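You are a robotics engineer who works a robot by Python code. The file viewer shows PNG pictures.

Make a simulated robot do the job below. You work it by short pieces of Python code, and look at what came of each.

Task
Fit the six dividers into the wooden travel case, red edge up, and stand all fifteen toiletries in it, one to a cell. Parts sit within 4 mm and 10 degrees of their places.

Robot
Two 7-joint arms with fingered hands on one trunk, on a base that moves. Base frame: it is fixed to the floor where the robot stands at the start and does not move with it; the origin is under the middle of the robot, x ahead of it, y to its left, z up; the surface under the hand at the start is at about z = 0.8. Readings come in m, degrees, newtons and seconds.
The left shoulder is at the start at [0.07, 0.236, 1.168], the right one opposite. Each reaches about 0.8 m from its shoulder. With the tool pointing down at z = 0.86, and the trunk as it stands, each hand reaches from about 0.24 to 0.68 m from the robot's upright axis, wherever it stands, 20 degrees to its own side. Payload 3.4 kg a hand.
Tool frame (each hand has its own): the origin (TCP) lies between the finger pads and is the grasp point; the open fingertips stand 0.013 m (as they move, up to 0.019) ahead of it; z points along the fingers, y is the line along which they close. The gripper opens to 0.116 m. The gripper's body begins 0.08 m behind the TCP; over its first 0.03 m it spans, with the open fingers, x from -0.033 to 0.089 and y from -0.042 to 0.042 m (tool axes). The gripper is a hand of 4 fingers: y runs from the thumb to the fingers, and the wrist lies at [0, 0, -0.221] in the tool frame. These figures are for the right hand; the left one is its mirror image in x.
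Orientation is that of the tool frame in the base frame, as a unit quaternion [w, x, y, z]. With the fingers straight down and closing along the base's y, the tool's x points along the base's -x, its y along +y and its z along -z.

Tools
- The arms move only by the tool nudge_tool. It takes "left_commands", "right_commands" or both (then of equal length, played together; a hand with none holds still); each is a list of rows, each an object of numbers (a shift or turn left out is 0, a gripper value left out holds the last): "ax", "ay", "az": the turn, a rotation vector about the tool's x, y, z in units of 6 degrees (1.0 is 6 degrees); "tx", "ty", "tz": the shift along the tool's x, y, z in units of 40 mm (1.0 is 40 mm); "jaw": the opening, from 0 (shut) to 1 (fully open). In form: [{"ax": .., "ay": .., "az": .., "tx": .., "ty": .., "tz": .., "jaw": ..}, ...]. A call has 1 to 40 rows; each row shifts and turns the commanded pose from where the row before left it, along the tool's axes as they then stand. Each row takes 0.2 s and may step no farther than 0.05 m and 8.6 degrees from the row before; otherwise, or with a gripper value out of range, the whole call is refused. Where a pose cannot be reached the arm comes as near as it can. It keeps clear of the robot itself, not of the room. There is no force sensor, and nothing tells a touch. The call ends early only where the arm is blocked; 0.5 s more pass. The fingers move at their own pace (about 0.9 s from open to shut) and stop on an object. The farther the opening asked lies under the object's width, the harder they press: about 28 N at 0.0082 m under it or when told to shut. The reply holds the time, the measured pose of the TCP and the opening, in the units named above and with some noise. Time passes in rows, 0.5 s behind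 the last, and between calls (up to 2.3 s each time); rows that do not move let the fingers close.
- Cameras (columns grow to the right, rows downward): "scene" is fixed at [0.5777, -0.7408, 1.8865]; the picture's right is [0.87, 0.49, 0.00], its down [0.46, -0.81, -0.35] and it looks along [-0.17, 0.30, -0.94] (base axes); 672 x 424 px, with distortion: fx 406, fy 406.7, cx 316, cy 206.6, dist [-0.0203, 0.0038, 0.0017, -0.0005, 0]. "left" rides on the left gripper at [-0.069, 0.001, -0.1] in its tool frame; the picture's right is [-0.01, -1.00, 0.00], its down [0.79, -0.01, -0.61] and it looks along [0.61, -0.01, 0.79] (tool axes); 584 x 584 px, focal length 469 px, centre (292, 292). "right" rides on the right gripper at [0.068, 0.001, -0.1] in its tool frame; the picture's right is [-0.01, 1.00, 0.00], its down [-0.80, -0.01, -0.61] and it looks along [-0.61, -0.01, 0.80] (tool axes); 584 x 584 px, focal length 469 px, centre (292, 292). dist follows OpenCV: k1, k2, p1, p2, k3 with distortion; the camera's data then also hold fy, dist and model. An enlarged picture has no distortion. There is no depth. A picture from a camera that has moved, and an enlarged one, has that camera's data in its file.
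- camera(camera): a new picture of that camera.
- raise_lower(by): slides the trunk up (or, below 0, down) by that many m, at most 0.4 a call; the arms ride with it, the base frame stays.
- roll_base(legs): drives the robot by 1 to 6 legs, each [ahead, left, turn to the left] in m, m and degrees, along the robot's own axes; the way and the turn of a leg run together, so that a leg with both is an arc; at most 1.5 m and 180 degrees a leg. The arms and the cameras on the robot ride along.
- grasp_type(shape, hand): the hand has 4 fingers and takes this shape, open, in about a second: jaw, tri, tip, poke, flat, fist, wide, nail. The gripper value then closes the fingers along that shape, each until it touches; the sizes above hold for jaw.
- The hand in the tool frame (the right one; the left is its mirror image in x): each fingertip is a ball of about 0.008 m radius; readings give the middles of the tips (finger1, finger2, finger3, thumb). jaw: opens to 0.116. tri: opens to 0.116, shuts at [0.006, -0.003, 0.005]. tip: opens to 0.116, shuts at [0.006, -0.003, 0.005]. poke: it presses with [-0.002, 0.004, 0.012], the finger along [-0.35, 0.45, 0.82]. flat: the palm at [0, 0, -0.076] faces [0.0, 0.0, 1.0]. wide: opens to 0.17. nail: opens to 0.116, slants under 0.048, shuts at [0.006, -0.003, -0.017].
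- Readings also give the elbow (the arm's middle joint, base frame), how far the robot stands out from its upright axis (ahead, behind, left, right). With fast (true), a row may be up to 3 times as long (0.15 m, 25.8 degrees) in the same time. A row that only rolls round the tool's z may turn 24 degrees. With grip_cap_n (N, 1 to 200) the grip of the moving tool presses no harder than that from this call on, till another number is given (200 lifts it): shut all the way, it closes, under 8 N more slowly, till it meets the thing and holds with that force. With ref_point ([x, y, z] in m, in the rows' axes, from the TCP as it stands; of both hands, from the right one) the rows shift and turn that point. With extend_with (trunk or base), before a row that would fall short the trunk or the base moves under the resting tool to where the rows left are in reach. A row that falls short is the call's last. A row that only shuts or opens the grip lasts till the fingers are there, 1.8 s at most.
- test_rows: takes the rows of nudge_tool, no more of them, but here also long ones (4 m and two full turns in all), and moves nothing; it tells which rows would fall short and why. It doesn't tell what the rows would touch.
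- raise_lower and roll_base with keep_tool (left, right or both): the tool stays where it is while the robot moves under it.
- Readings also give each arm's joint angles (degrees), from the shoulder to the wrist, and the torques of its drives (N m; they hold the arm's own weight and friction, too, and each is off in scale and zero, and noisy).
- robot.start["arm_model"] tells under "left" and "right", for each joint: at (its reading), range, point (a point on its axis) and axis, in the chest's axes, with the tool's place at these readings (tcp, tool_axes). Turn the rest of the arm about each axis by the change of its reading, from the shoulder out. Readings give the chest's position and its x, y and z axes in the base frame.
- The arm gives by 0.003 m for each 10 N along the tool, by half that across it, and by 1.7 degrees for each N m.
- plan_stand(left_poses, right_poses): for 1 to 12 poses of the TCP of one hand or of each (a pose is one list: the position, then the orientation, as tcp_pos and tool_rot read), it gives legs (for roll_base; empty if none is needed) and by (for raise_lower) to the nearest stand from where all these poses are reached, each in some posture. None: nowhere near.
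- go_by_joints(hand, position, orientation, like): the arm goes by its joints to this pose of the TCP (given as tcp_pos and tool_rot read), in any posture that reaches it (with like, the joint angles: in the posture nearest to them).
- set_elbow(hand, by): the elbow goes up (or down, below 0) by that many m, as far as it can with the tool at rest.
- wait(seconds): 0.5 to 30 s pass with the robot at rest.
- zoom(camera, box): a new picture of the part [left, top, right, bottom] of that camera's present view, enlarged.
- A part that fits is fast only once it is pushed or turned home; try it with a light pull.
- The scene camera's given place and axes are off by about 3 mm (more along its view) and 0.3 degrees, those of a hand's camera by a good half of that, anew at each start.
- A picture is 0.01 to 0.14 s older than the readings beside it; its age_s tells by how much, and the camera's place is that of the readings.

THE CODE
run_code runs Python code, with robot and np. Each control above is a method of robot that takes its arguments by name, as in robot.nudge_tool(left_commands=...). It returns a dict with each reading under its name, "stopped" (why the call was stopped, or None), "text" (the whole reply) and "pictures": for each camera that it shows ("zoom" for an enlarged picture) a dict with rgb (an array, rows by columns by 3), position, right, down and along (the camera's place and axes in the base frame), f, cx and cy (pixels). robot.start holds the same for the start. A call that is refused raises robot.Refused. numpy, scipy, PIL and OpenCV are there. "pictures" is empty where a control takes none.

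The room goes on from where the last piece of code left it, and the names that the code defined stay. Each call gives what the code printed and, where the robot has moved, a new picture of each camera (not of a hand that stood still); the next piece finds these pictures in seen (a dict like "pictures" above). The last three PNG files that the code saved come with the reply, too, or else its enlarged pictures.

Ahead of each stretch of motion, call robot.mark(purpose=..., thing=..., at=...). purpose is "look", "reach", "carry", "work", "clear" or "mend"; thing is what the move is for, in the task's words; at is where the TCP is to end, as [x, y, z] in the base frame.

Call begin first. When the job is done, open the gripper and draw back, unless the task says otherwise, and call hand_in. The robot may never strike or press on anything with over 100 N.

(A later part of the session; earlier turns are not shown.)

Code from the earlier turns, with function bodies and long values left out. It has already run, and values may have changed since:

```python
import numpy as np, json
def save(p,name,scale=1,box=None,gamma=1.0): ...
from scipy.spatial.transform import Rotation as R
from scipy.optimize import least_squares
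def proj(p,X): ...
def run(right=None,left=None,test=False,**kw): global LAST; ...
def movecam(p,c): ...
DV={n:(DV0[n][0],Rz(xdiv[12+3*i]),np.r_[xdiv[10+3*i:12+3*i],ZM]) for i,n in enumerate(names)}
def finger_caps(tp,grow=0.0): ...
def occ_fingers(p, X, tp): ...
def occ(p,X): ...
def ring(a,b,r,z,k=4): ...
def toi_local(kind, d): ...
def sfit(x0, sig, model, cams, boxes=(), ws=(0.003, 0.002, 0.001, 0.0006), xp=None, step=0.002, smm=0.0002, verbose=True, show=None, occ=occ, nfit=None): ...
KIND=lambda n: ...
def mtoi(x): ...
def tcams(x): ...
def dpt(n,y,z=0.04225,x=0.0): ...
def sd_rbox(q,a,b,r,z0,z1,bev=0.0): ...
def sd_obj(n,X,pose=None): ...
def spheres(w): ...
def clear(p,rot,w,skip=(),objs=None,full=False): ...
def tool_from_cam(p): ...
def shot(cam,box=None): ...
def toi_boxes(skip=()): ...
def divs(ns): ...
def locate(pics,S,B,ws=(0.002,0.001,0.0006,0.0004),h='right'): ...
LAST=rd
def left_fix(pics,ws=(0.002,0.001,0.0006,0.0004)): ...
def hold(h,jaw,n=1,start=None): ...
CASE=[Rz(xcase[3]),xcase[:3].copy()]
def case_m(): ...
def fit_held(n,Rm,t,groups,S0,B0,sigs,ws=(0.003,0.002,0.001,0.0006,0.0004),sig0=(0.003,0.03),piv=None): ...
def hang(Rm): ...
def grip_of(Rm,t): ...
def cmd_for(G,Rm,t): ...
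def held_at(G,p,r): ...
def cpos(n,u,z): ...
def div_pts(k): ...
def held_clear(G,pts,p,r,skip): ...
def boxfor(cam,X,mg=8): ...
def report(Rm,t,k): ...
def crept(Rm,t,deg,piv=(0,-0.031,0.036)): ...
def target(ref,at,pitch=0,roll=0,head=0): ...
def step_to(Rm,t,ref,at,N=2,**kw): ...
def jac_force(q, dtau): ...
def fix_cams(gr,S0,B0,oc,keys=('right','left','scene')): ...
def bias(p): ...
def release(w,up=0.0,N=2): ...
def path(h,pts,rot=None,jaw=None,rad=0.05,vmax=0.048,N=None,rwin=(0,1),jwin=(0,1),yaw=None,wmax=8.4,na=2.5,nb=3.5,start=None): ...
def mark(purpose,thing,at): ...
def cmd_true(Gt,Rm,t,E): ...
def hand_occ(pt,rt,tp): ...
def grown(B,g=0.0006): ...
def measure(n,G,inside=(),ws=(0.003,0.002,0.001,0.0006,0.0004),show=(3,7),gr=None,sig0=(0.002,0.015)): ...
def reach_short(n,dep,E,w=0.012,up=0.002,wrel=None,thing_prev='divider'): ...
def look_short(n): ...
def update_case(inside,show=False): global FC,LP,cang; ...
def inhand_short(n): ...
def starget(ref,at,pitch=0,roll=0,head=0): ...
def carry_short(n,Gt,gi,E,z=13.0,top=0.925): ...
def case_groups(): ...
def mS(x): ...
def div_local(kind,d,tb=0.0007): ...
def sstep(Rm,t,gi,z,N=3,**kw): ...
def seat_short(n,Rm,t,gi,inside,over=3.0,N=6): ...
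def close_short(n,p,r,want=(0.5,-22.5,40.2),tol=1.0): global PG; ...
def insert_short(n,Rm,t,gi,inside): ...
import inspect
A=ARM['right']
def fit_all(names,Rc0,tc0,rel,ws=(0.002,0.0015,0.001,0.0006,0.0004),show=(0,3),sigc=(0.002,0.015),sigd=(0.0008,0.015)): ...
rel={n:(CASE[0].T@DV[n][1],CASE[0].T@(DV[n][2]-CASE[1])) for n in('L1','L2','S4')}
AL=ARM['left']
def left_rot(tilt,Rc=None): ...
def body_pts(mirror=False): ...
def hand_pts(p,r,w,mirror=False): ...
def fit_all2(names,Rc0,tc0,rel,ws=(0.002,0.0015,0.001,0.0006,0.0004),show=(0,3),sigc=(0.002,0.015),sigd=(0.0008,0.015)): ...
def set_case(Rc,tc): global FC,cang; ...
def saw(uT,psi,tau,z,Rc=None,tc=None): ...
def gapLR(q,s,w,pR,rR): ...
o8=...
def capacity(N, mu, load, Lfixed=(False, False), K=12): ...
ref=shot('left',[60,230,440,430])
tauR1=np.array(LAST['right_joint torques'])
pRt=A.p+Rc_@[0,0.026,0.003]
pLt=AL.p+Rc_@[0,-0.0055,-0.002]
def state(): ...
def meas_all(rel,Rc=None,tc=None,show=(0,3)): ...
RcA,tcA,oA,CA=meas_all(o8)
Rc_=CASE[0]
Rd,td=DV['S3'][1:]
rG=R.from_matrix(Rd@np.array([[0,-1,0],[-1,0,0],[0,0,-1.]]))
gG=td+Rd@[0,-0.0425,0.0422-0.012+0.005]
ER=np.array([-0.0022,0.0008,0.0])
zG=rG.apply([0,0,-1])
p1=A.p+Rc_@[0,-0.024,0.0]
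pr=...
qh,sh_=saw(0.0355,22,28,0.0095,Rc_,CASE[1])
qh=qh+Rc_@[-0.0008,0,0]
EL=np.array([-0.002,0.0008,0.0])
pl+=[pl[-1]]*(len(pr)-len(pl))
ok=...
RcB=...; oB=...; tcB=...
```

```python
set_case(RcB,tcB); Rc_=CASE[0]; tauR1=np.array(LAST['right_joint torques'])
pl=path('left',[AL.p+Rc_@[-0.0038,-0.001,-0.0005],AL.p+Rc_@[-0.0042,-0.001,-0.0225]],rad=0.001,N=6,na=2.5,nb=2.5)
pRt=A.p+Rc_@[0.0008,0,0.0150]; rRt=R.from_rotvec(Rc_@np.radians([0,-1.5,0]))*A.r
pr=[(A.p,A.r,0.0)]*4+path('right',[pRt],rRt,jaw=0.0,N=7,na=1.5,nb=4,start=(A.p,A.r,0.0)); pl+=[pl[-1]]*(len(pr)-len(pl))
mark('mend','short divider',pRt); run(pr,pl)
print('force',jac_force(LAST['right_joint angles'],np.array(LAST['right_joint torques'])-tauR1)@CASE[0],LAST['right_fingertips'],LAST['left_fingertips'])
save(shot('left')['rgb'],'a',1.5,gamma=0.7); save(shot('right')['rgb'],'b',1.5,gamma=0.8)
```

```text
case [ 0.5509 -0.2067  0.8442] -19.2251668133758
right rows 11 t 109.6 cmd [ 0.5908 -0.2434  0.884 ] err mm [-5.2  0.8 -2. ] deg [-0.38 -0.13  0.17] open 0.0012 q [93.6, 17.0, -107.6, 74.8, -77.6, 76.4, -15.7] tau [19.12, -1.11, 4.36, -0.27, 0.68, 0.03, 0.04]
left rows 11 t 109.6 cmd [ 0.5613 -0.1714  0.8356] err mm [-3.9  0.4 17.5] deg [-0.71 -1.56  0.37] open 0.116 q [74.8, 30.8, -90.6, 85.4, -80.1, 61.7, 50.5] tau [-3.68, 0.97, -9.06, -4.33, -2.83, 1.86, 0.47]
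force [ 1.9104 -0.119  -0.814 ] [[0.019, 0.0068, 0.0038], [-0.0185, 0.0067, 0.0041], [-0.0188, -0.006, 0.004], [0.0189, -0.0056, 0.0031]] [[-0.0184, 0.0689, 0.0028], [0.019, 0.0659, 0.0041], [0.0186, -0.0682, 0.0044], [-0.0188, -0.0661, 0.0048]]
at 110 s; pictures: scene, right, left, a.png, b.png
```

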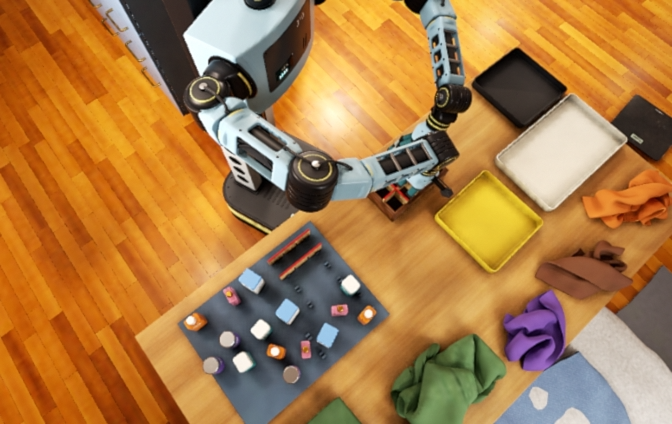

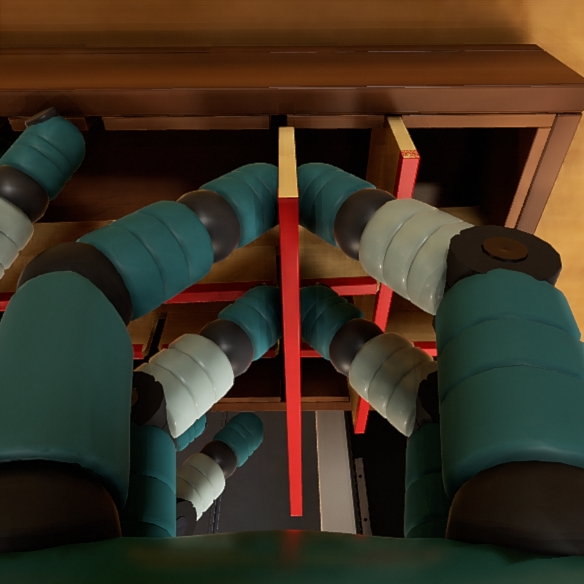

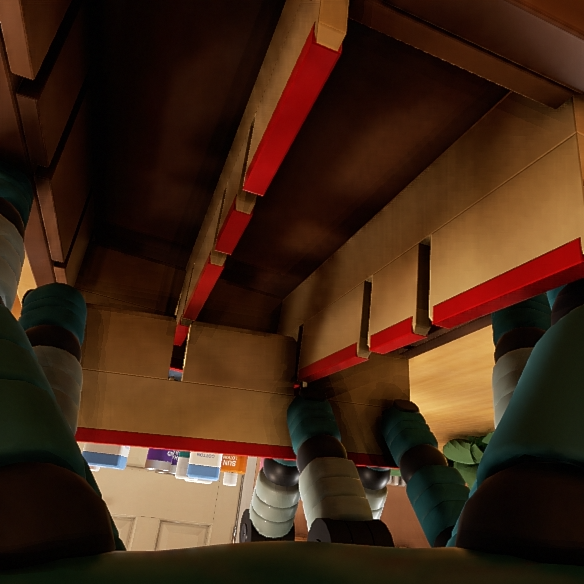

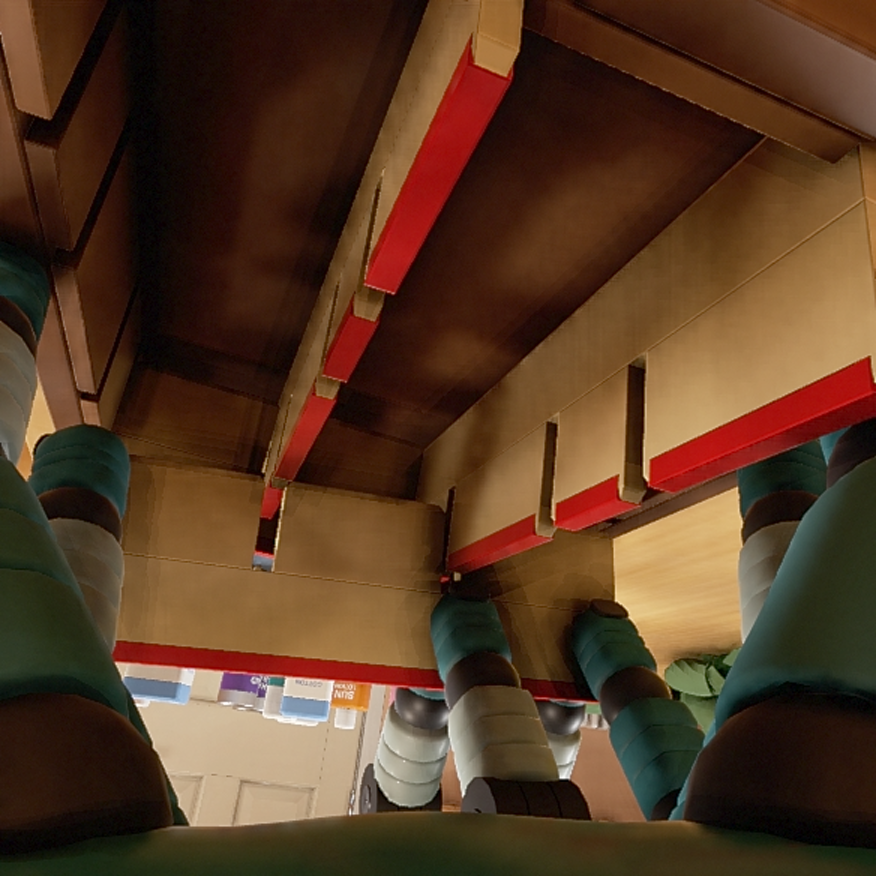

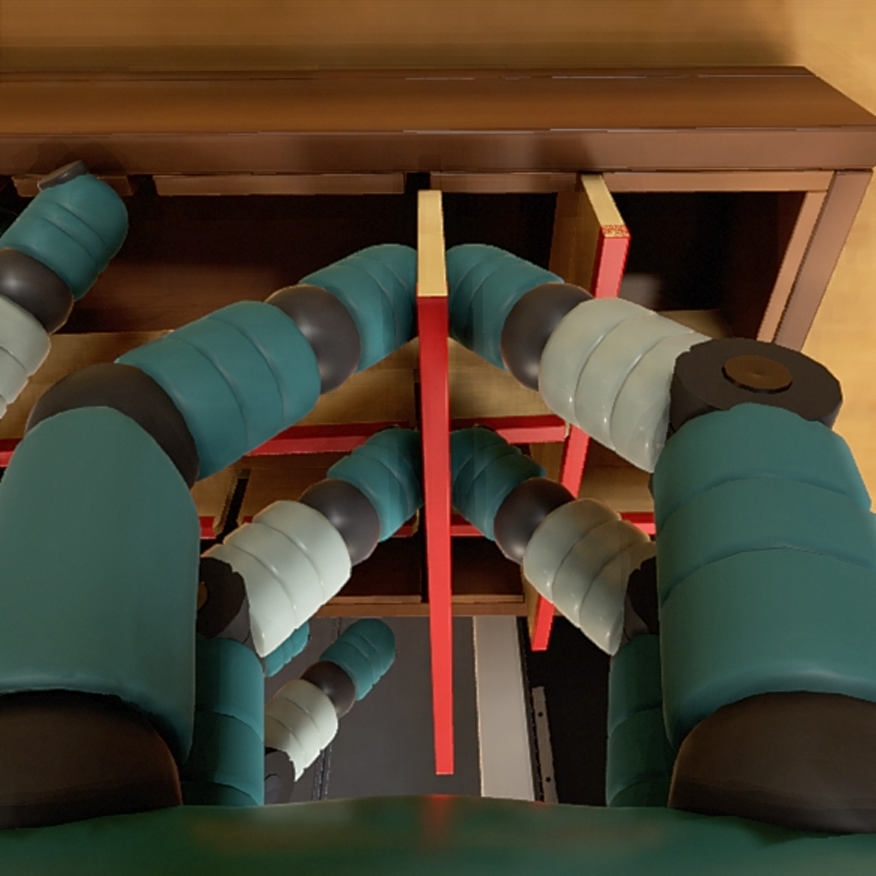

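```python
RcC,tcC,_,CC=fit_all2([],CASE[0],CASE[1],{},ws=(0.003,0.002,0.0015,0.001,0.0006),show=(0,3),sigc=(0.0015,0.006))
def back(p,px,axis,val,Rc,tc):
    d=p['along']+p['right']*(px[0]-p['cx'])/p['f']+p['down']*(px[1]-p['cy'])/p['f']; o=(p['position']-tc)@Rc; d=d@Rc
    return np.round((o+d*(val/1000-o[axis])/d[axis])*1000,1)
for px in[(650,487),(620,500),(555,530),(537,540),(450,575),(872,392)]: print('L2 top near edge',back(CC[3],np.array(px)/1.5,0,20.3,RcC,tcC))
for px in[(473,65),(365,287),(352,315),(323,375),(312,395),(275,478)]: print('L1',back(CC[3],np.array(px)/1.5,0,-24.3,RcC,tcC))
for px in[(602,238),(533,650)]: print('S4',back(CC[0],np.array(px)/1.5,1,-51.2,RcC,tcC))
for px in[(113,662),(430,680),(255,568),(275,572),(130,457),(440,510)]: print('S3',back(CC[3],np.array(px)/1.5,1,-19.5,RcC,tcC))
```

```text
fit [(109, 0.09), (33, 0.04), (22, 0.19), (170, 0.29), (87, 0.28), (11, 0.04), (80, 0.16)]
case shift (n,u,z) [ 0.02  0.48 -0.59] rot [-0.02  0.33 -0.23] cams [ 0.7  0.5 -0.3 -1.9 -0.8  2.5 -0.4 -0.7  0.4 -1.8  6.2  0.5]
 true-cmd [-5.58  0.88 -1.03] [-0.48 -0.09 -0.27]
L2 top near edge [20.3 58.9 26.6]
L2 top near edge [20.3 51.4 26.3]
L2 top near edge [20.3 31.4 26. ]
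L2 top near edge [20.3 24.7 26.2]
L2 top near edge [ 20.3 -19.4  24.3]
L2 top near edge [20.3 94.8 27.9]
L1 [-24.3  91.7   1.6]
L1 [-24.3  51.4   2.2]
L1 [-24.3  44.    2.7]
L1 [-24.3  23.3   3.3]
L1 [-24.3  12.7   2.5]
L1 [-24.3 -28.6   6.3]
S4 [ 68.1 -51.2  25.4]
S4 [-64.4 -51.2  20.5]
S3 [-48.4 -19.5  54. ]
S3 [ 17.9 -19.5  48.9]
S3 [-25.3 -19.5  30.9]
S3 [-20.9 -19.5  31. ]
S3 [-56.4 -19.5  12. ]
S3 [ 16.1 -19.5   8.5]
at 110 s; pictures: a.png, b.png
```

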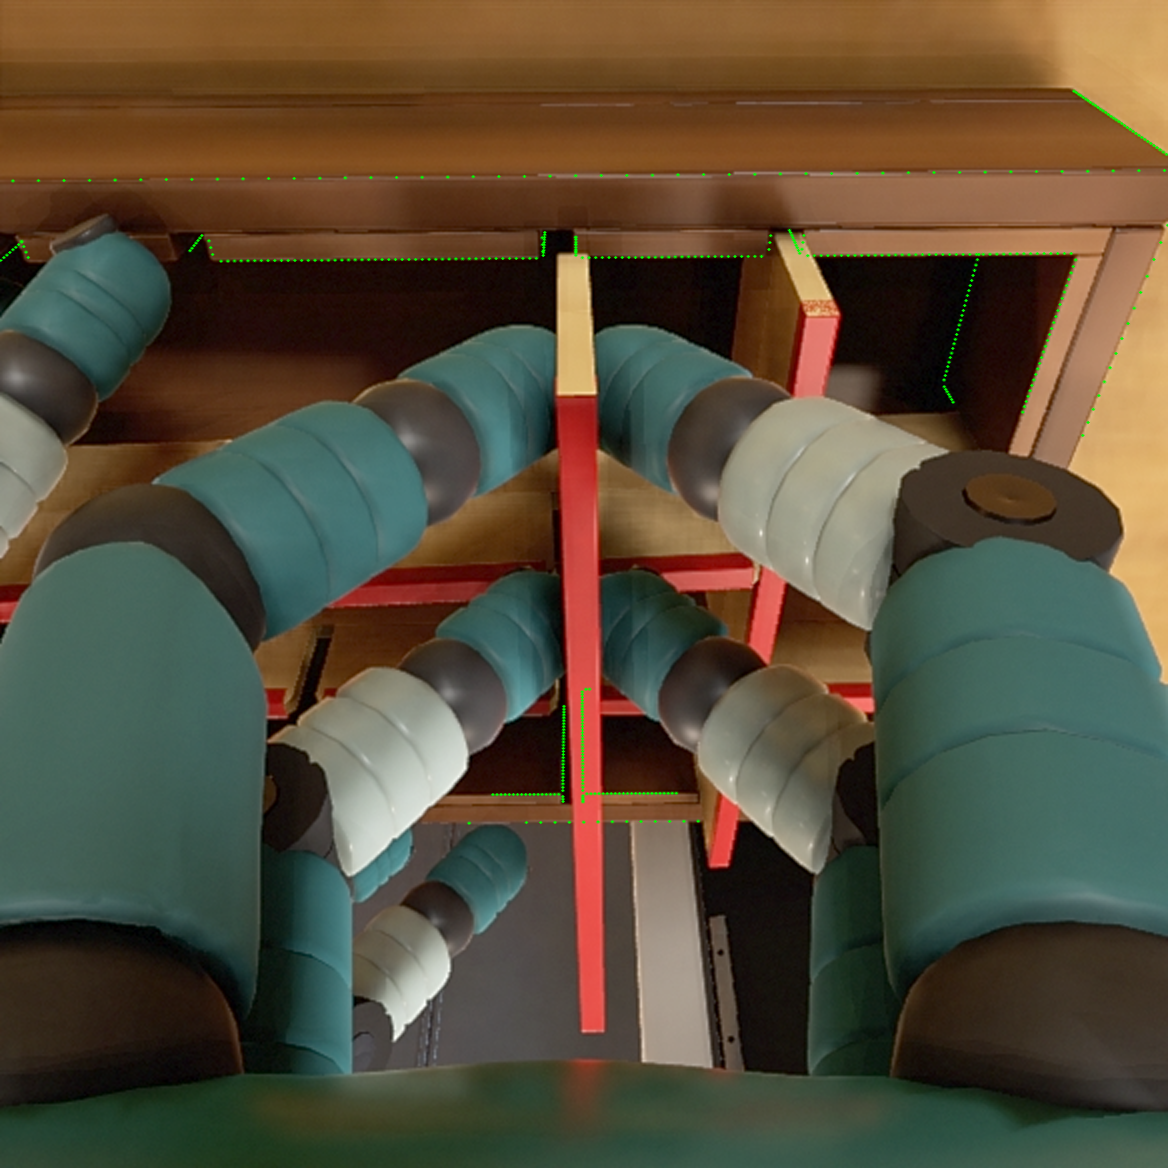

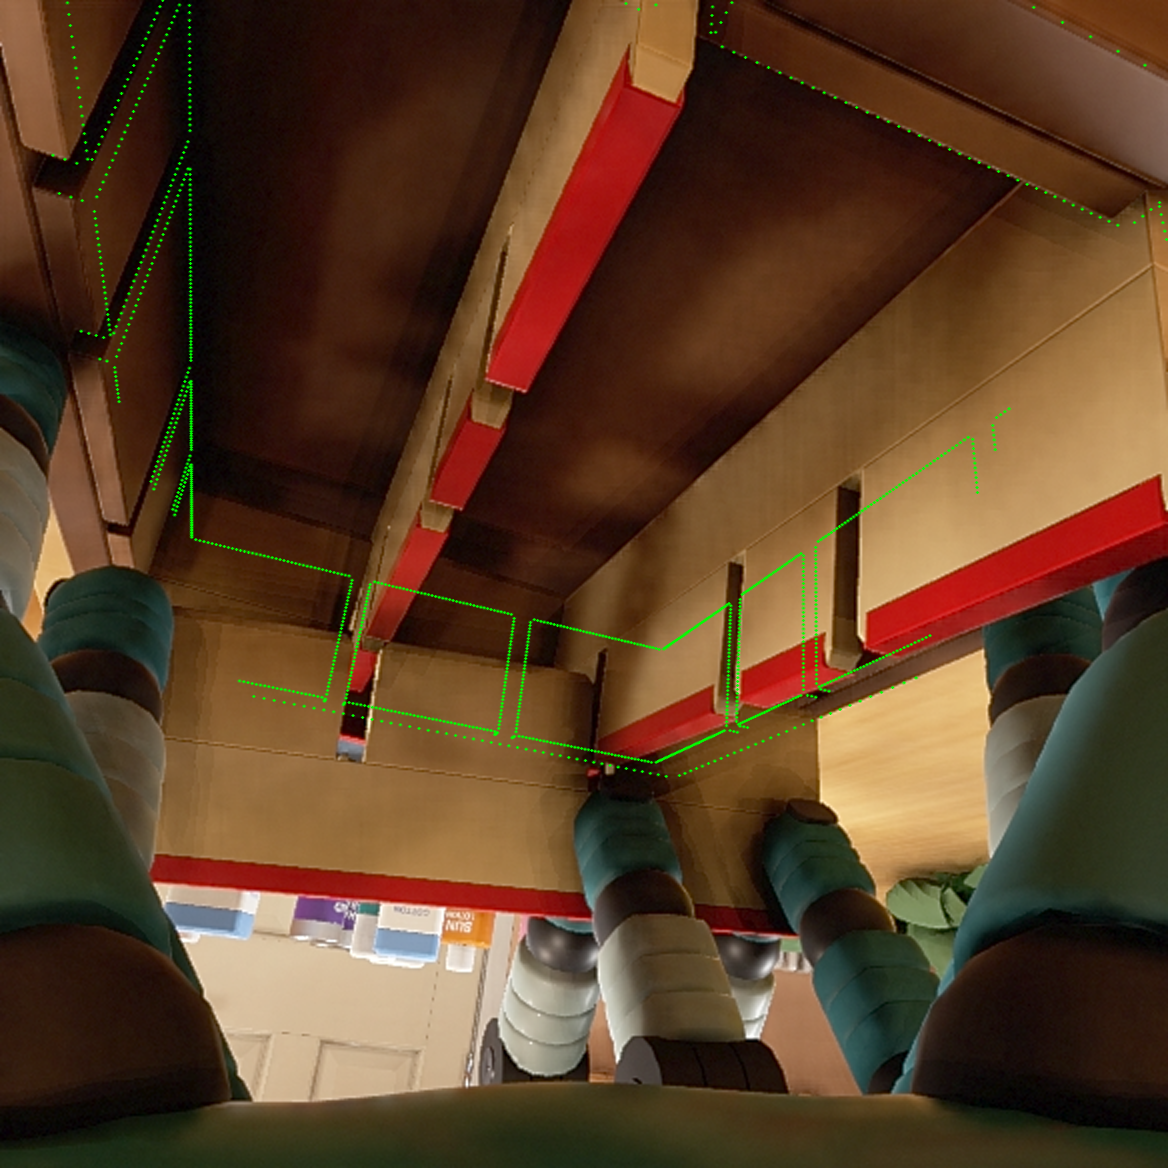

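```python
def pnp_cam(p,pairs,Rc,tc):
    X=np.array([a_ for a_,_ in pairs])/1000@Rc.T+tc; U=np.array([b_ for _,b_ in pairs],float)
    s=least_squares(lambda x:np.r_[(proj(movecam(p,x),X)-U).ravel(),x/np.array([.002]*3+[.005]*3)*0.5],np.zeros(6)); print('pnp',np.round(s.x*1000,1),np.round(s.fun[:-6],1)); return s.x
pL=shot('left')
pairs=[((-65.5,57.1,0),(84/2,199/2)),((-65.5,34.9,0),(101/2,337/2)),((-65.5,-18.1,0),(127/2,527/2)),((-24.5,98.5,10.1),(627/2,85/2)),((-20.3,98.5,10.1),(678/2,103/2)),((-24.5,63.4,10.1),(488/2,382/2)),((-20.3,63.4,10.1),(526/2,391/2)),((20.1,96.5,0),(1115/2,217/2))]
xL=pnp_cam(pL,pairs,CASE[0],CASE[1])
src=inspect.getsource(fit_all2).replace('def fit_all2(names,Rc0,tc0,rel,','def fit_all3(names,Rc0,tc0,rel,xl=np.zeros(6),').replace("    o1=hand_occ","    gr[1]=[movecam(gr[1][0],xl)]+[{**q,**{k:v for k,v in zip(('position',),(movecam(gr[1][0],xl)['position'],))},**dict(zip(('right','down','along'),(np.c_[movecam(gr[1][0],xl)['right'],movecam(gr[1][0],xl)['down'],movecam(gr[1][0],xl)['along']]@np.c_[gr[1][0]['right'],gr[1][0]['down'],gr[1][0]['along']].T@np.c_[q['right'],q['down'],q['along']]).T))} for q in gr[1][1:]]\n    o1=hand_occ")
exec(src)
cL=movecam(pL,xL)
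for px in[(650,487),(620,500),(555,530),(537,540),(450,575),(872,392)]: print('L2 top near edge',back(cL,np.array(px)/1.5,0,20.3,*CASE))
for px in[(113,662),(430,680),(255,568),(275,572),(130,457),(440,510)]: print('S3',back(cL,np.array(px)/1.5,1,-19.5,*CASE))
def relpose(Rm,t): return CASE[0].T@Rm,CASE[0].T@(t-CASE[1])
relC=dict(oB); relC['L2']=relpose(*target([0,-0.02,0],[22.3,-20,-17.8],pitch=1.7)); relC['S4']=relpose(*starget([0,-0.0225,0],[22.3,-53.3,-18.6],pitch=-1.8)); relC['S3']=relpose(*starget([0,0,0],[-1.6,-21.3,8.3],pitch=4.4,head=0.4))
RcC,tcC,oC,CC=fit_all3(list(relC),CASE[0],CASE[1],relC,xl=xL,ws=(0.002,0.0015,0.001,0.0006,0.0004),sigc=(0.0007,0.003),sigd=(0.001,0.015))
```

```text
pnp [ 1.9  0.3  1.   0.7 -5.1  0.5] [-3.2  1.4 -0.1  0.4  3.1 -0.2 -0.9 -2.2  2.6  0.9 -0.2 -2.2  1.2 -0.4 -1.6  2.5]
L2 top near edge [20.3 61.1 27.4]
L2 top near edge [20.3 53.7 27. ]
L2 top near edge [20.3 33.8 26.5]
L2 top near edge [20.3 27.1 26.7]
L2 top near edge [ 20.3 -17.6  24.3]
L2 top near edge [20.3 96.2 29. ]
S3 [-47.3 -19.5  54.2]
S3 [ 18.8 -19.5  48.4]
S3 [-24.5 -19.5  30.9]
S3 [-20.1 -19.5  30.9]
S3 [-55.9 -19.5  12.1]
S3 [ 16.6 -19.5   8.2]
fit [(211, 0.07), (59, 0.05), (87, 0.04), (498, 0.07), (270, 0.07), (62, 0.2), (160, 0.11)]
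case shift (n,u,z) [ 0.09  0.21 -0.41] rot [-0.03  0.07 -0.11] cams [ 1.2  0.8 -0.2 -0.1  0.3  0.6  0.1 -0.4  0.1 -1.1  3.2  0.4]
  L1 bottom ends [-22.5  99.7 -32.1] [ -22.3 -100.5  -31.8] pitch,lean,head [-0.1  -0.11  0.04]
  L2 bottom ends [ 22.1 100.6 -12.6] [ 22.3 -99.3 -22.8] pitch,lean,head [2.92 0.39 0.07]
  S4 bottom ends [-68.7 -53.3 -24.1] [ 69.3 -53.7 -18.4] pitch,lean,head [-2.34  0.99 89.87]
  S3 bottom ends [-69.9 -24.3  12.6] [ 68.1 -22.8   4.8] pitch,lean,head [ 3.21  0.99 90.6 ]
 true-cmd [-5.93  0.37 -1.11] [-0.5  -0.19 -0.15]
at 110 s; pictures: a.png, b.png
```

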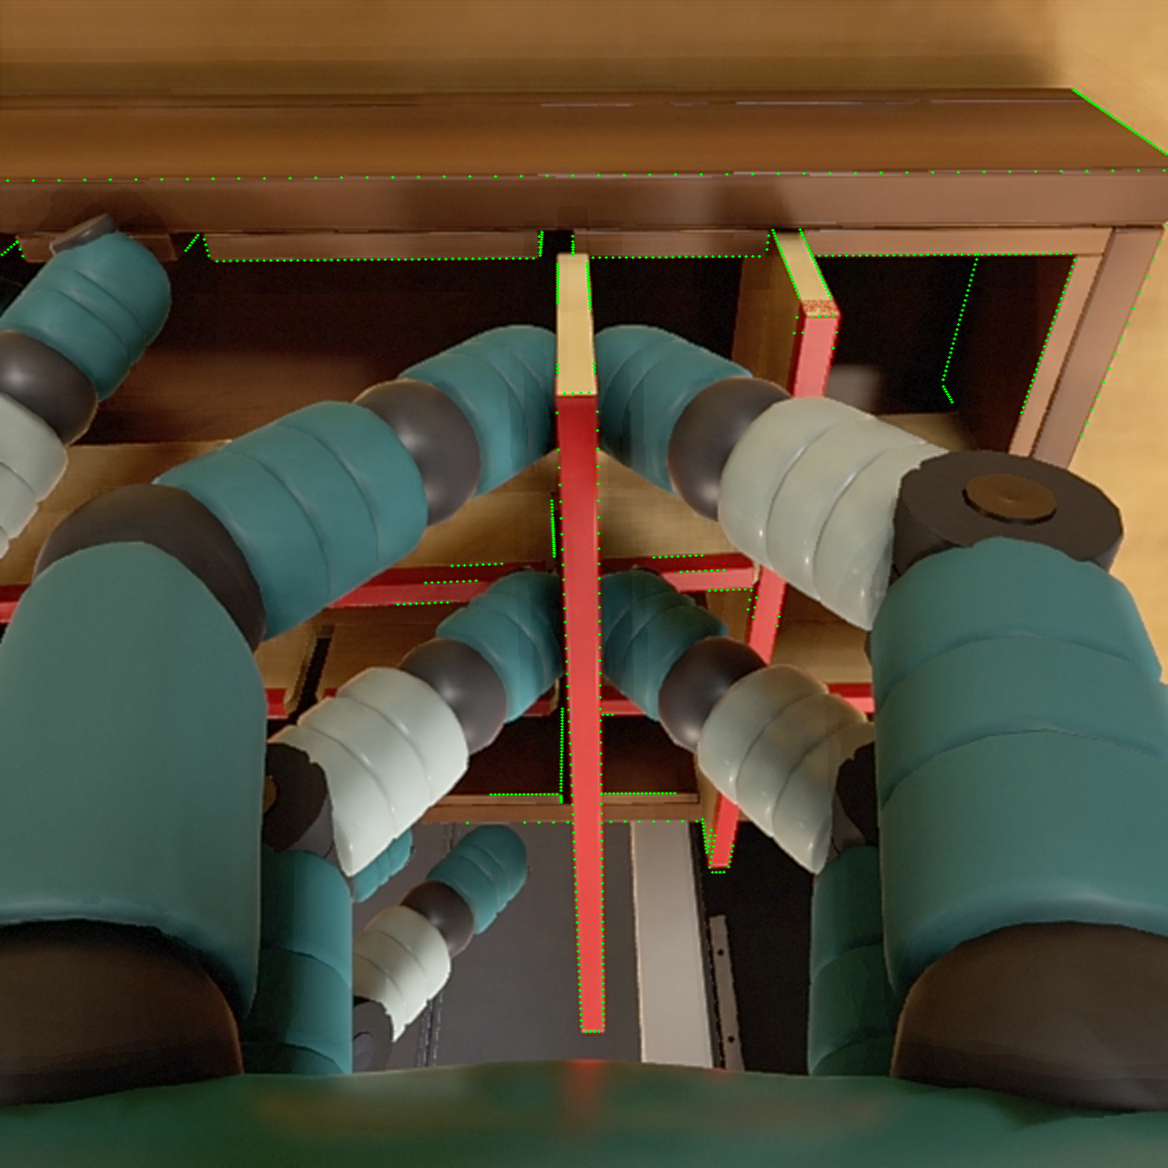

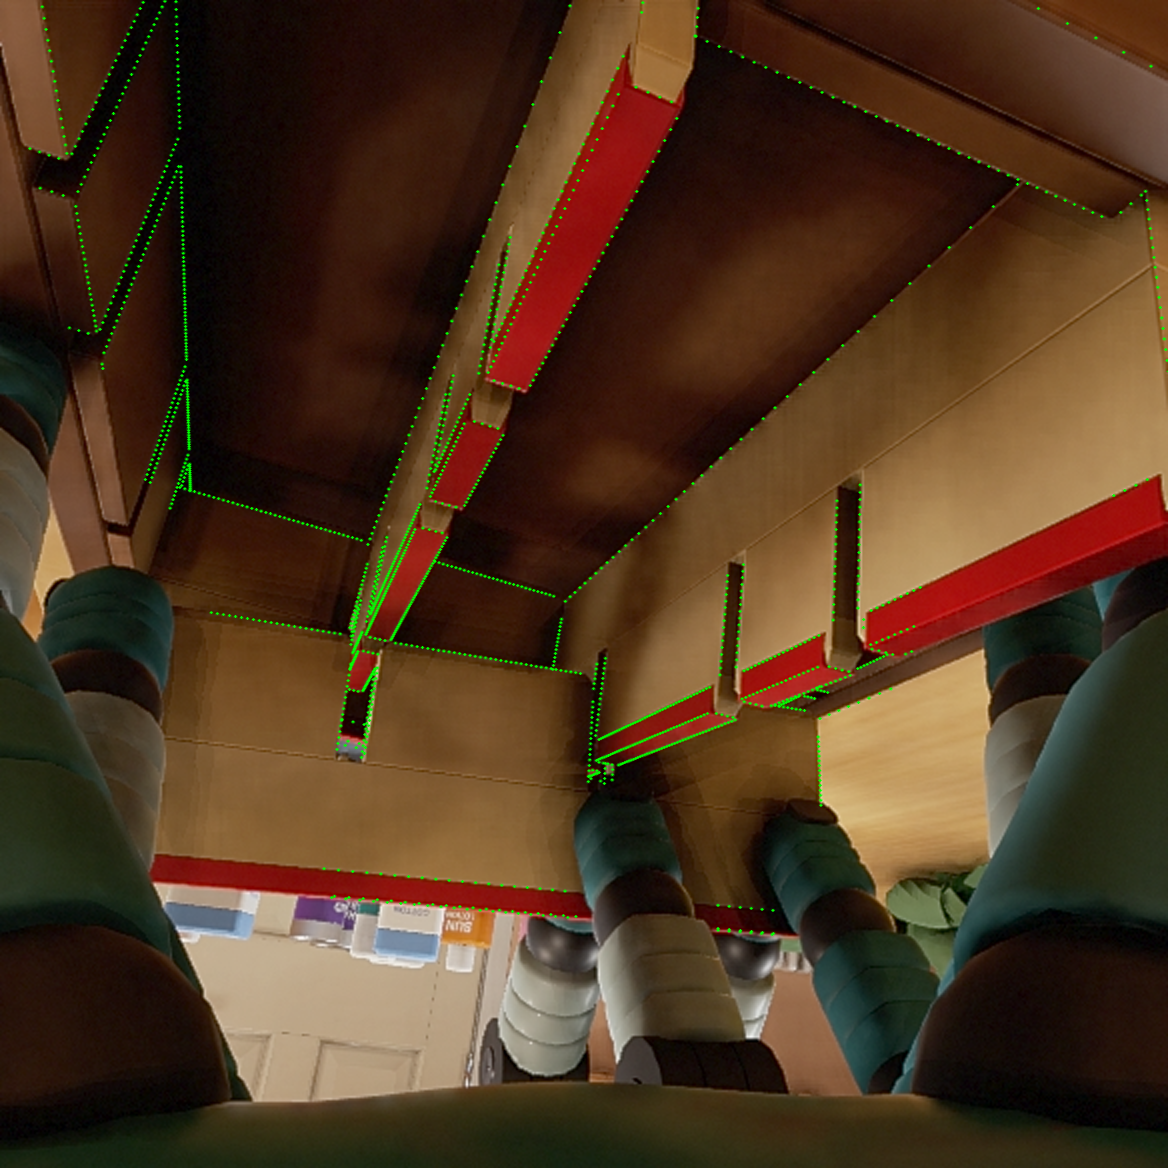

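```python
set_case(RcC,tcC); Rc_=CASE[0]
pt,rt=tool_from_cam(CC[0]); Rs,ts=RcC@oC['S3'][0],tcC+RcC@oC['S3'][1]
Gt=(rt.inv()*R.from_matrix(Rs),rt.inv().apply(ts-pt)); print('in hand',np.round(Gt[1]*1000,2),np.round(Gt[0].as_euler('xyz',degrees=True),2))
E1=(np.array([-0.003,0.0003,-0.0005]),R.from_rotvec(np.radians([-0.3,-0.12,0.0])))
Rg,tg=starget([0,0,0],[0,-20.5,9.5]); pT,rT=cmd_true(Gt,Rg,tg,E1)
print('step',np.round((pT-A.p)@Rc_*1000,1),np.round(np.degrees((rT*A.r.inv()).as_rotvec())@Rc_,2))
mark('mend','short divider',pT); run(path('right',[pT],rT,N=4),path('left',[AL.p+Rc_@[0,0,0.013]],N=4))
print('force',jac_force(LAST['right_joint angles'],np.array(LAST['right_joint torques'])-tauR1)@CASE[0])
save(shot('left')['rgb'],'a',1.5,gamma=0.7); save(shot('right')['rgb'],'b',1.5,gamma=0.8)
```

```text
case [ 0.551  -0.2065  0.8442] -19.33030077989321
in hand [-42.41   0.21  33.79] [178.85   1.07 -90.5 ]
step [-3.7  2.2  3.1] [-1.11 -3.42 -0.73]
right rows 4 t 111.9 cmd [ 0.5881 -0.24    0.8871] err mm [-3.8  1.5 -1.9] deg [-0.12 -0.19  0.23] open 0.0012 q [95.5, 17.0, -108.6, 78.8, -80.4, 75.4, -10.7] tau [17.69, -1.16, 4.02, -1.33, 0.1, -0.13, 0.04]
left rows 4 t 111.9 cmd [ 0.5613 -0.1714  0.8486] err mm [-1.7  1.9  7.2] deg [-0.17 -0.45  0.4 ] open 0.116 q [75.3, 30.5, -90.5, 85.3, -79.5, 63.0, 51.3] tau [7.11, -0.46, 1.09, -0.53, -0.8, 0.45, 0.22]
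force [-0.5926 -0.6591  2.1124]
at 112 s; pictures: scene, right, a.png, b.png
```

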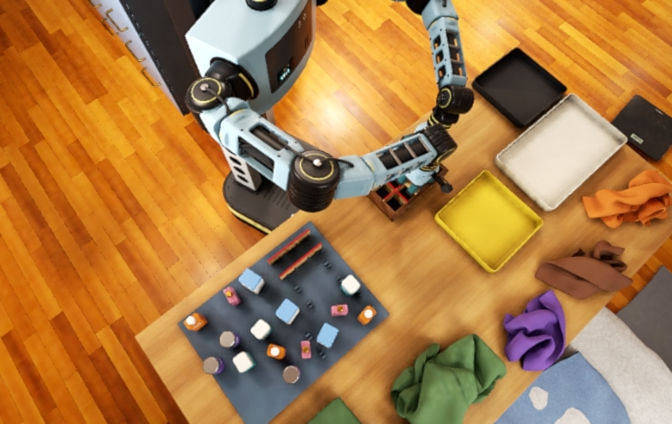

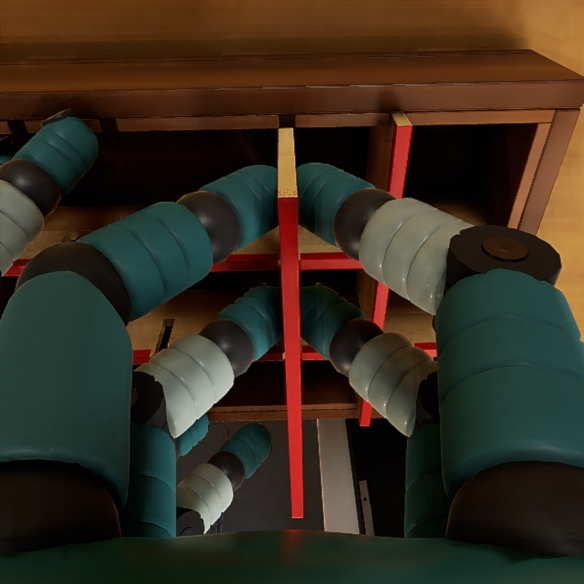

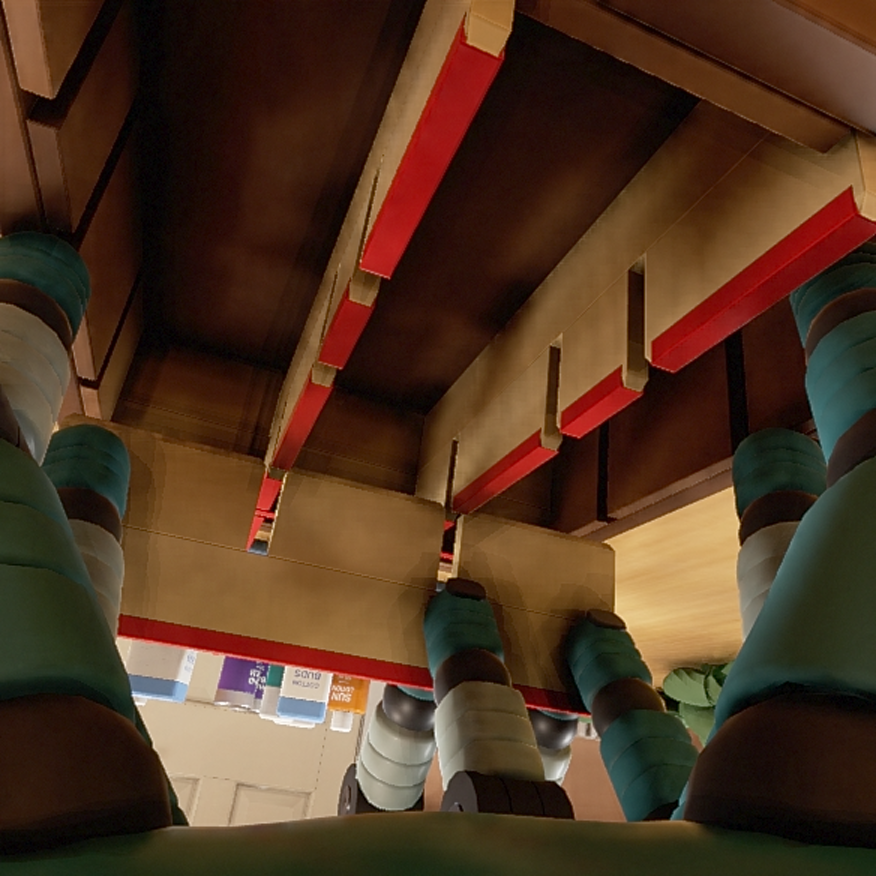

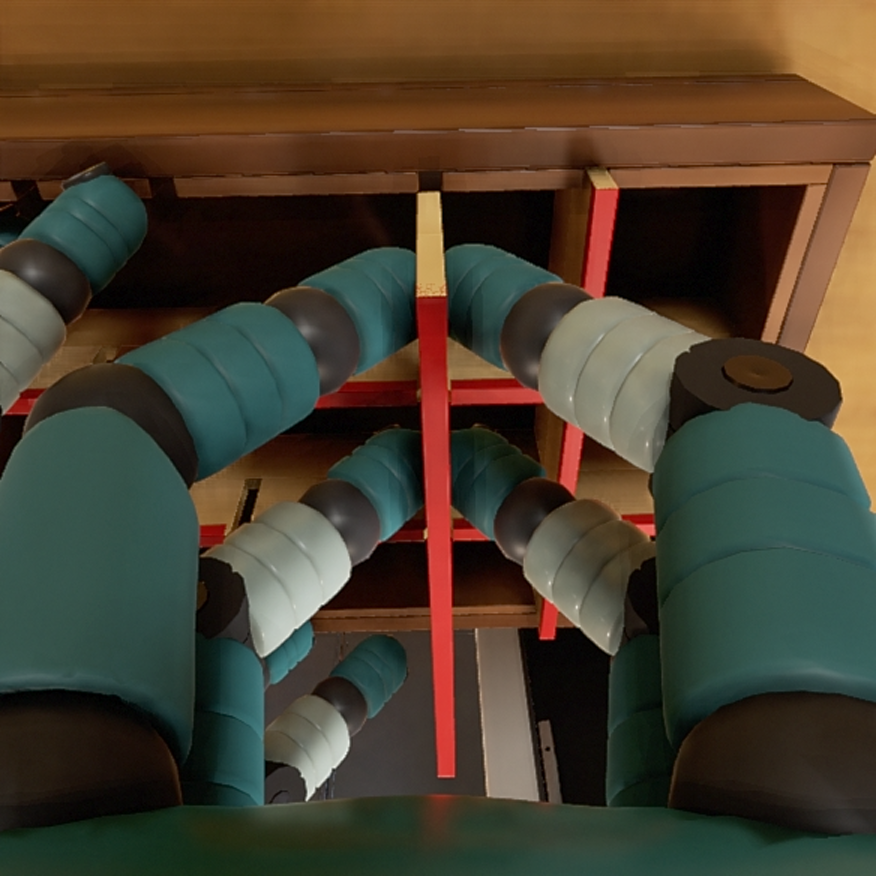

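```python
relD={'L1':rel['L1'],'L2':rel['L2'],'S4':rel['S4'],'S3':relpose(*starget([0,0,0],[-0.5,-20.2,8.8]))}
RcD,tcD,oD,CD=fit_all3(list(relD),CASE[0],CASE[1],relD,xl=np.array([0.001,0,0.001,0,0,0]),ws=(0.003,0.002,0.0015,0.001),sigc=(0.0007,0.003),sigd=(0.0001,0.001),show=())
pL=shot('left'); A0=np.c_[pL['right'],pL['down'],pL['along']]; A1=np.c_[CD[3]['right'],CD[3]['down'],CD[3]['along']]
xL=np.r_[A0.T@(CD[3]['position']-pL['position']),R.from_matrix(A0.T@A1).as_rotvec()]
RcD,tcD,oD,CD=fit_all3(list(relD),RcD,tcD,relD,xl=xL,ws=(0.002,0.0015,0.001,0.0006,0.0004),sigc=(0.0005,0.002),sigd=(0.001,0.012))
```

```text
fit [(212, 0.1), (58, 0.08), (74, 0.1), (602, 0.1), (307, 0.07), (170, 0.21), (263, 0.14)]
case shift (n,u,z) [-0.09 -0.03 -0.15] rot [-0.    0.13  0.06] cams [ 0.1  1.6  0.1 -1.3  1.8  3.5 -1.  -0.3  0.   0.8  2.4  1.9]
  L1 bottom ends [-22.7 100.2 -31.9] [-22.3 -99.9 -32. ] pitch,lean,head [ 0.03 -0.05  0.11]
  L2 bottom ends [ 22.4 100.2 -32.1] [  22.4 -100.   -32. ] pitch,lean,head [-0.04  0.01 -0.01]
  S4 bottom ends [-69.4 -53.  -31.9] [ 68.8 -53.3 -32. ] pitch,lean,head [ 0.04  0.13 89.9 ]
  S3 bottom ends [-69.6 -20.5   9.1] [ 68.6 -20.2   9. ] pitch,lean,head [ 0.04  0.04 90.12]
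 true-cmd [-3.08  0.62 -1.16] [-0.27 -0.18  0.09]
fit [(213, 0.08), (59, 0.03), (75, 0.04), (601, 0.07), (315, 0.05), (170, 0.2), (261, 0.13)]
case shift (n,u,z) [-0.18 -0.02 -0.3 ] rot [-0.03  0.09  0.06] cams [ 0.4  1.4  0.3 -1.8  1.4  0.9  0.2  0.1 -0.1  1.1 -0.9  0.2]
  L1 bottom ends [-22.4  99.8 -32.1] [ -22.2 -100.3  -32.1] pitch,lean,head [0.   0.04 0.05]
  L2 bottom ends [ 22.7 100.2 -32. ] [ 22.3 -99.9 -32. ] pitch,lean,head [-0.    0.03 -0.13]
  S4 bottom ends [-69.2 -53.5 -30.9] [ 69.  -53.3 -31.6] pitch,lean,head [ 0.28  0.18 90.06]
  S3 bottom ends [-69.5 -21.1   9.3] [ 68.6 -20.1   8.9] pitch,lean,head [ 0.15  0.3  90.39]
 true-cmd [-3.23  0.44 -1.34] [-0.16 -0.19  0.19]
at 112 s; pictures: a.png, b.png
```

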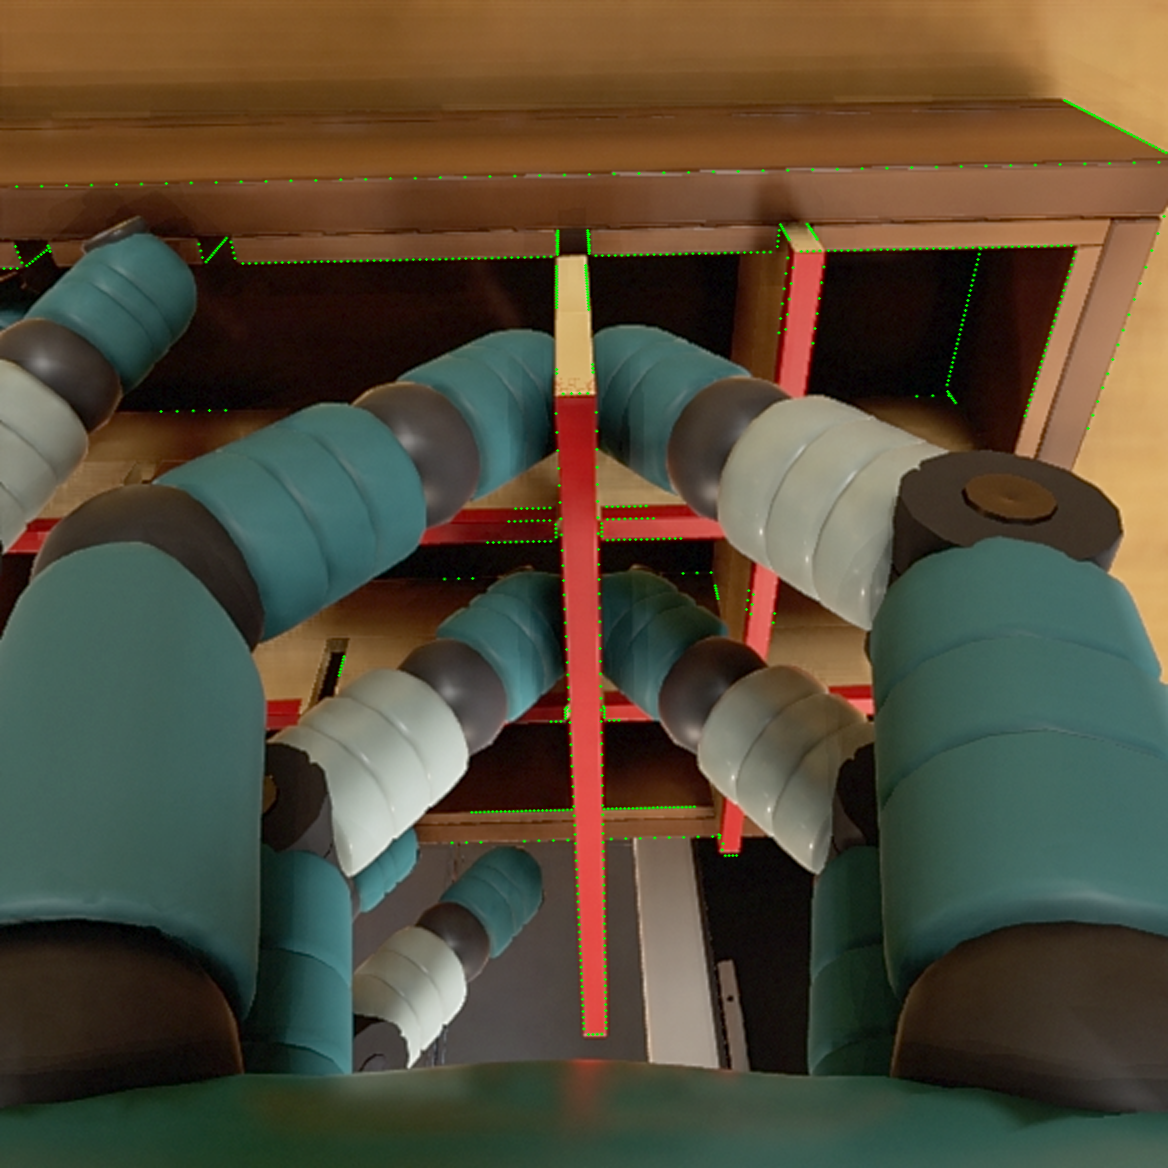

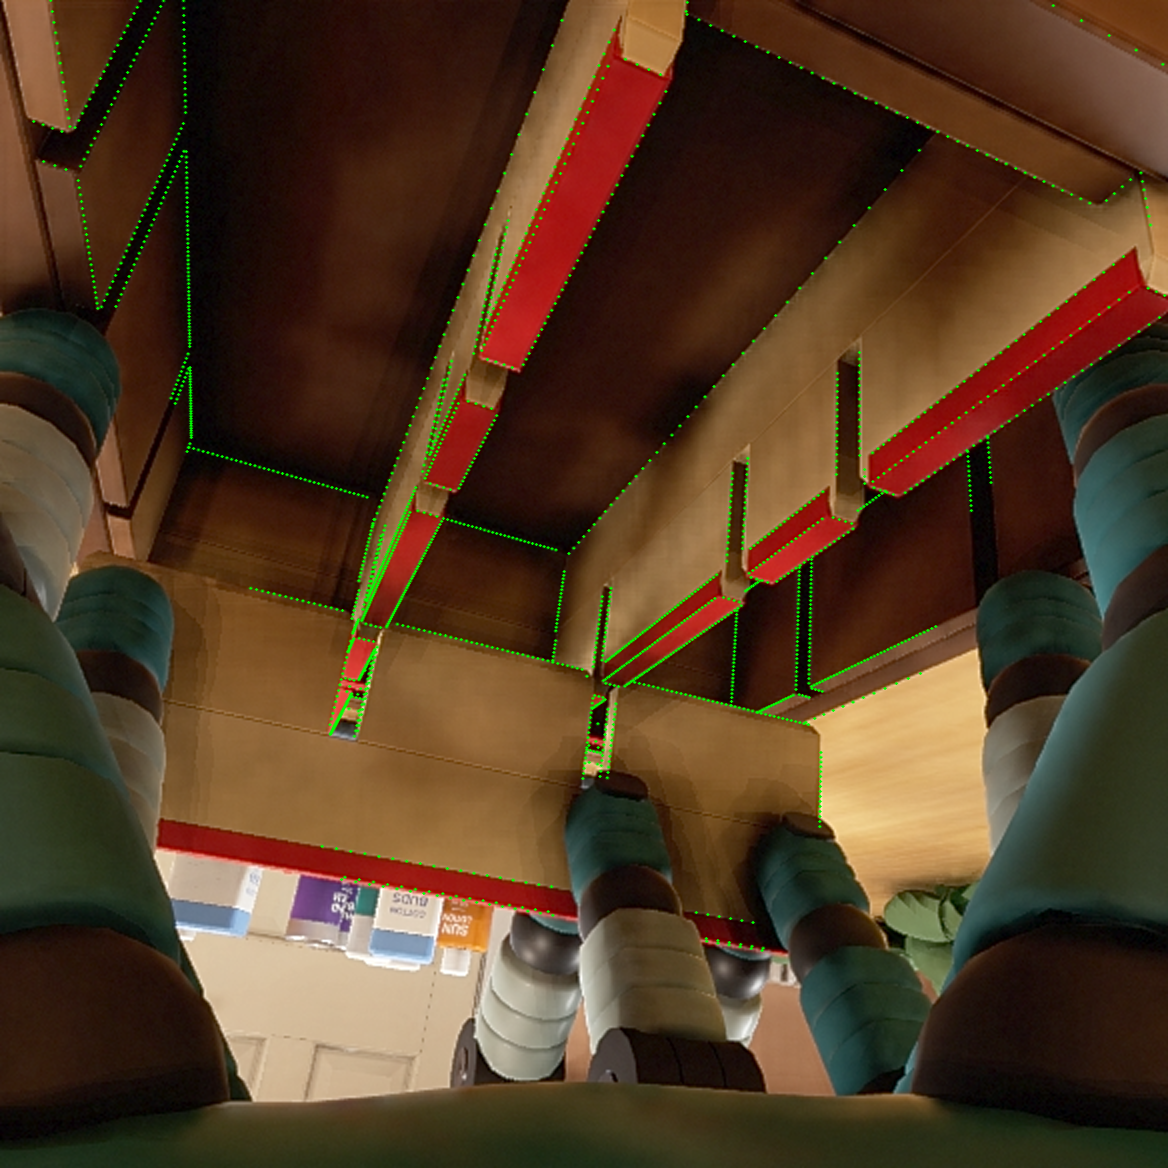

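```python
set_case(RcD,tcD); Rc_=CASE[0]
def cur(o,n,Rc,tc): return CASE[0]@o[n][0],CASE[1]+CASE[0]@o[n][1]
def remeas(guess,n='S3',others=('L1','L2','S4'),show=(0,3),ws=(0.0012,0.001,0.0006,0.0004)):
    rl={k:rel[k] for k in others}; rl[n]=relpose(*guess)
    return fit_all3(list(rl),CASE[0],CASE[1],rl,xl=xL,ws=ws,sigc=(0.0004,0.002),sigd=(0.0008,0.01),show=show)
mark('mend','short divider',A.p+[0,0,-0.006]); sstep(*cur(oD,'S3',RcD,tcD),2,3.0,N=3)
RcE,tcE,oE,CE=remeas(starget([0,0,0],[0,-20.5,3.5]))
```

```text
case [ 0.5509 -0.2065  0.8442] -19.270519210452893
step [ 0.33 -0.17 -5.97] [-0.34 -0.04 -0.39]
right rows 3 t 113.1 cmd [ 0.5884 -0.2402  0.8811] err mm [-2.  -0.5 -1.9] deg [-0.36 -0.05  0.18] open 0.0012 q [94.8, 16.2, -109.0, 77.6, -80.6, 75.4, -10.6] tau [18.79, -1.05, 4.29, -1.04, 0.11, -0.1, 0.01]
fit [(212, 0.07), (58, 0.06), (91, 0.06), (560, 0.08), (269, 0.05), (116, 0.17), (208, 0.13)]
case shift (n,u,z) [ 0.09 -0.13  0.04] rot [-0.01  0.02 -0.01] cams [ 0.1  0.8  0.9  1.2  1.2 -0.3  0.6 -0.5 -0.1  0.5 -1.2  0.2]
  L1 bottom ends [-22.5  99.9 -32. ] [ -22.1 -100.3  -32.1] pitch,lean,head [0.01 0.11 0.09]
  L2 bottom ends [ 22.6 100.2 -32. ] [ 22.7 -99.9 -32. ] pitch,lean,head [-0.02  0.06  0.03]
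  S4 bottom ends [-69.2 -53.7 -31. ] [ 69.  -53.4 -31.5] pitch,lean,head [ 0.23  0.08 90.12]
  S3 bottom ends [-68.4 -20.2   3.1] [ 69.8 -20.5   2.8] pitch,lean,head [ 0.14 -0.08 89.9 ]
 true-cmd [-2.48  0.17 -1.24] [-0.42 -0.1   0.09]
at 113 s; pictures: scene, right, a.png, b.png
```

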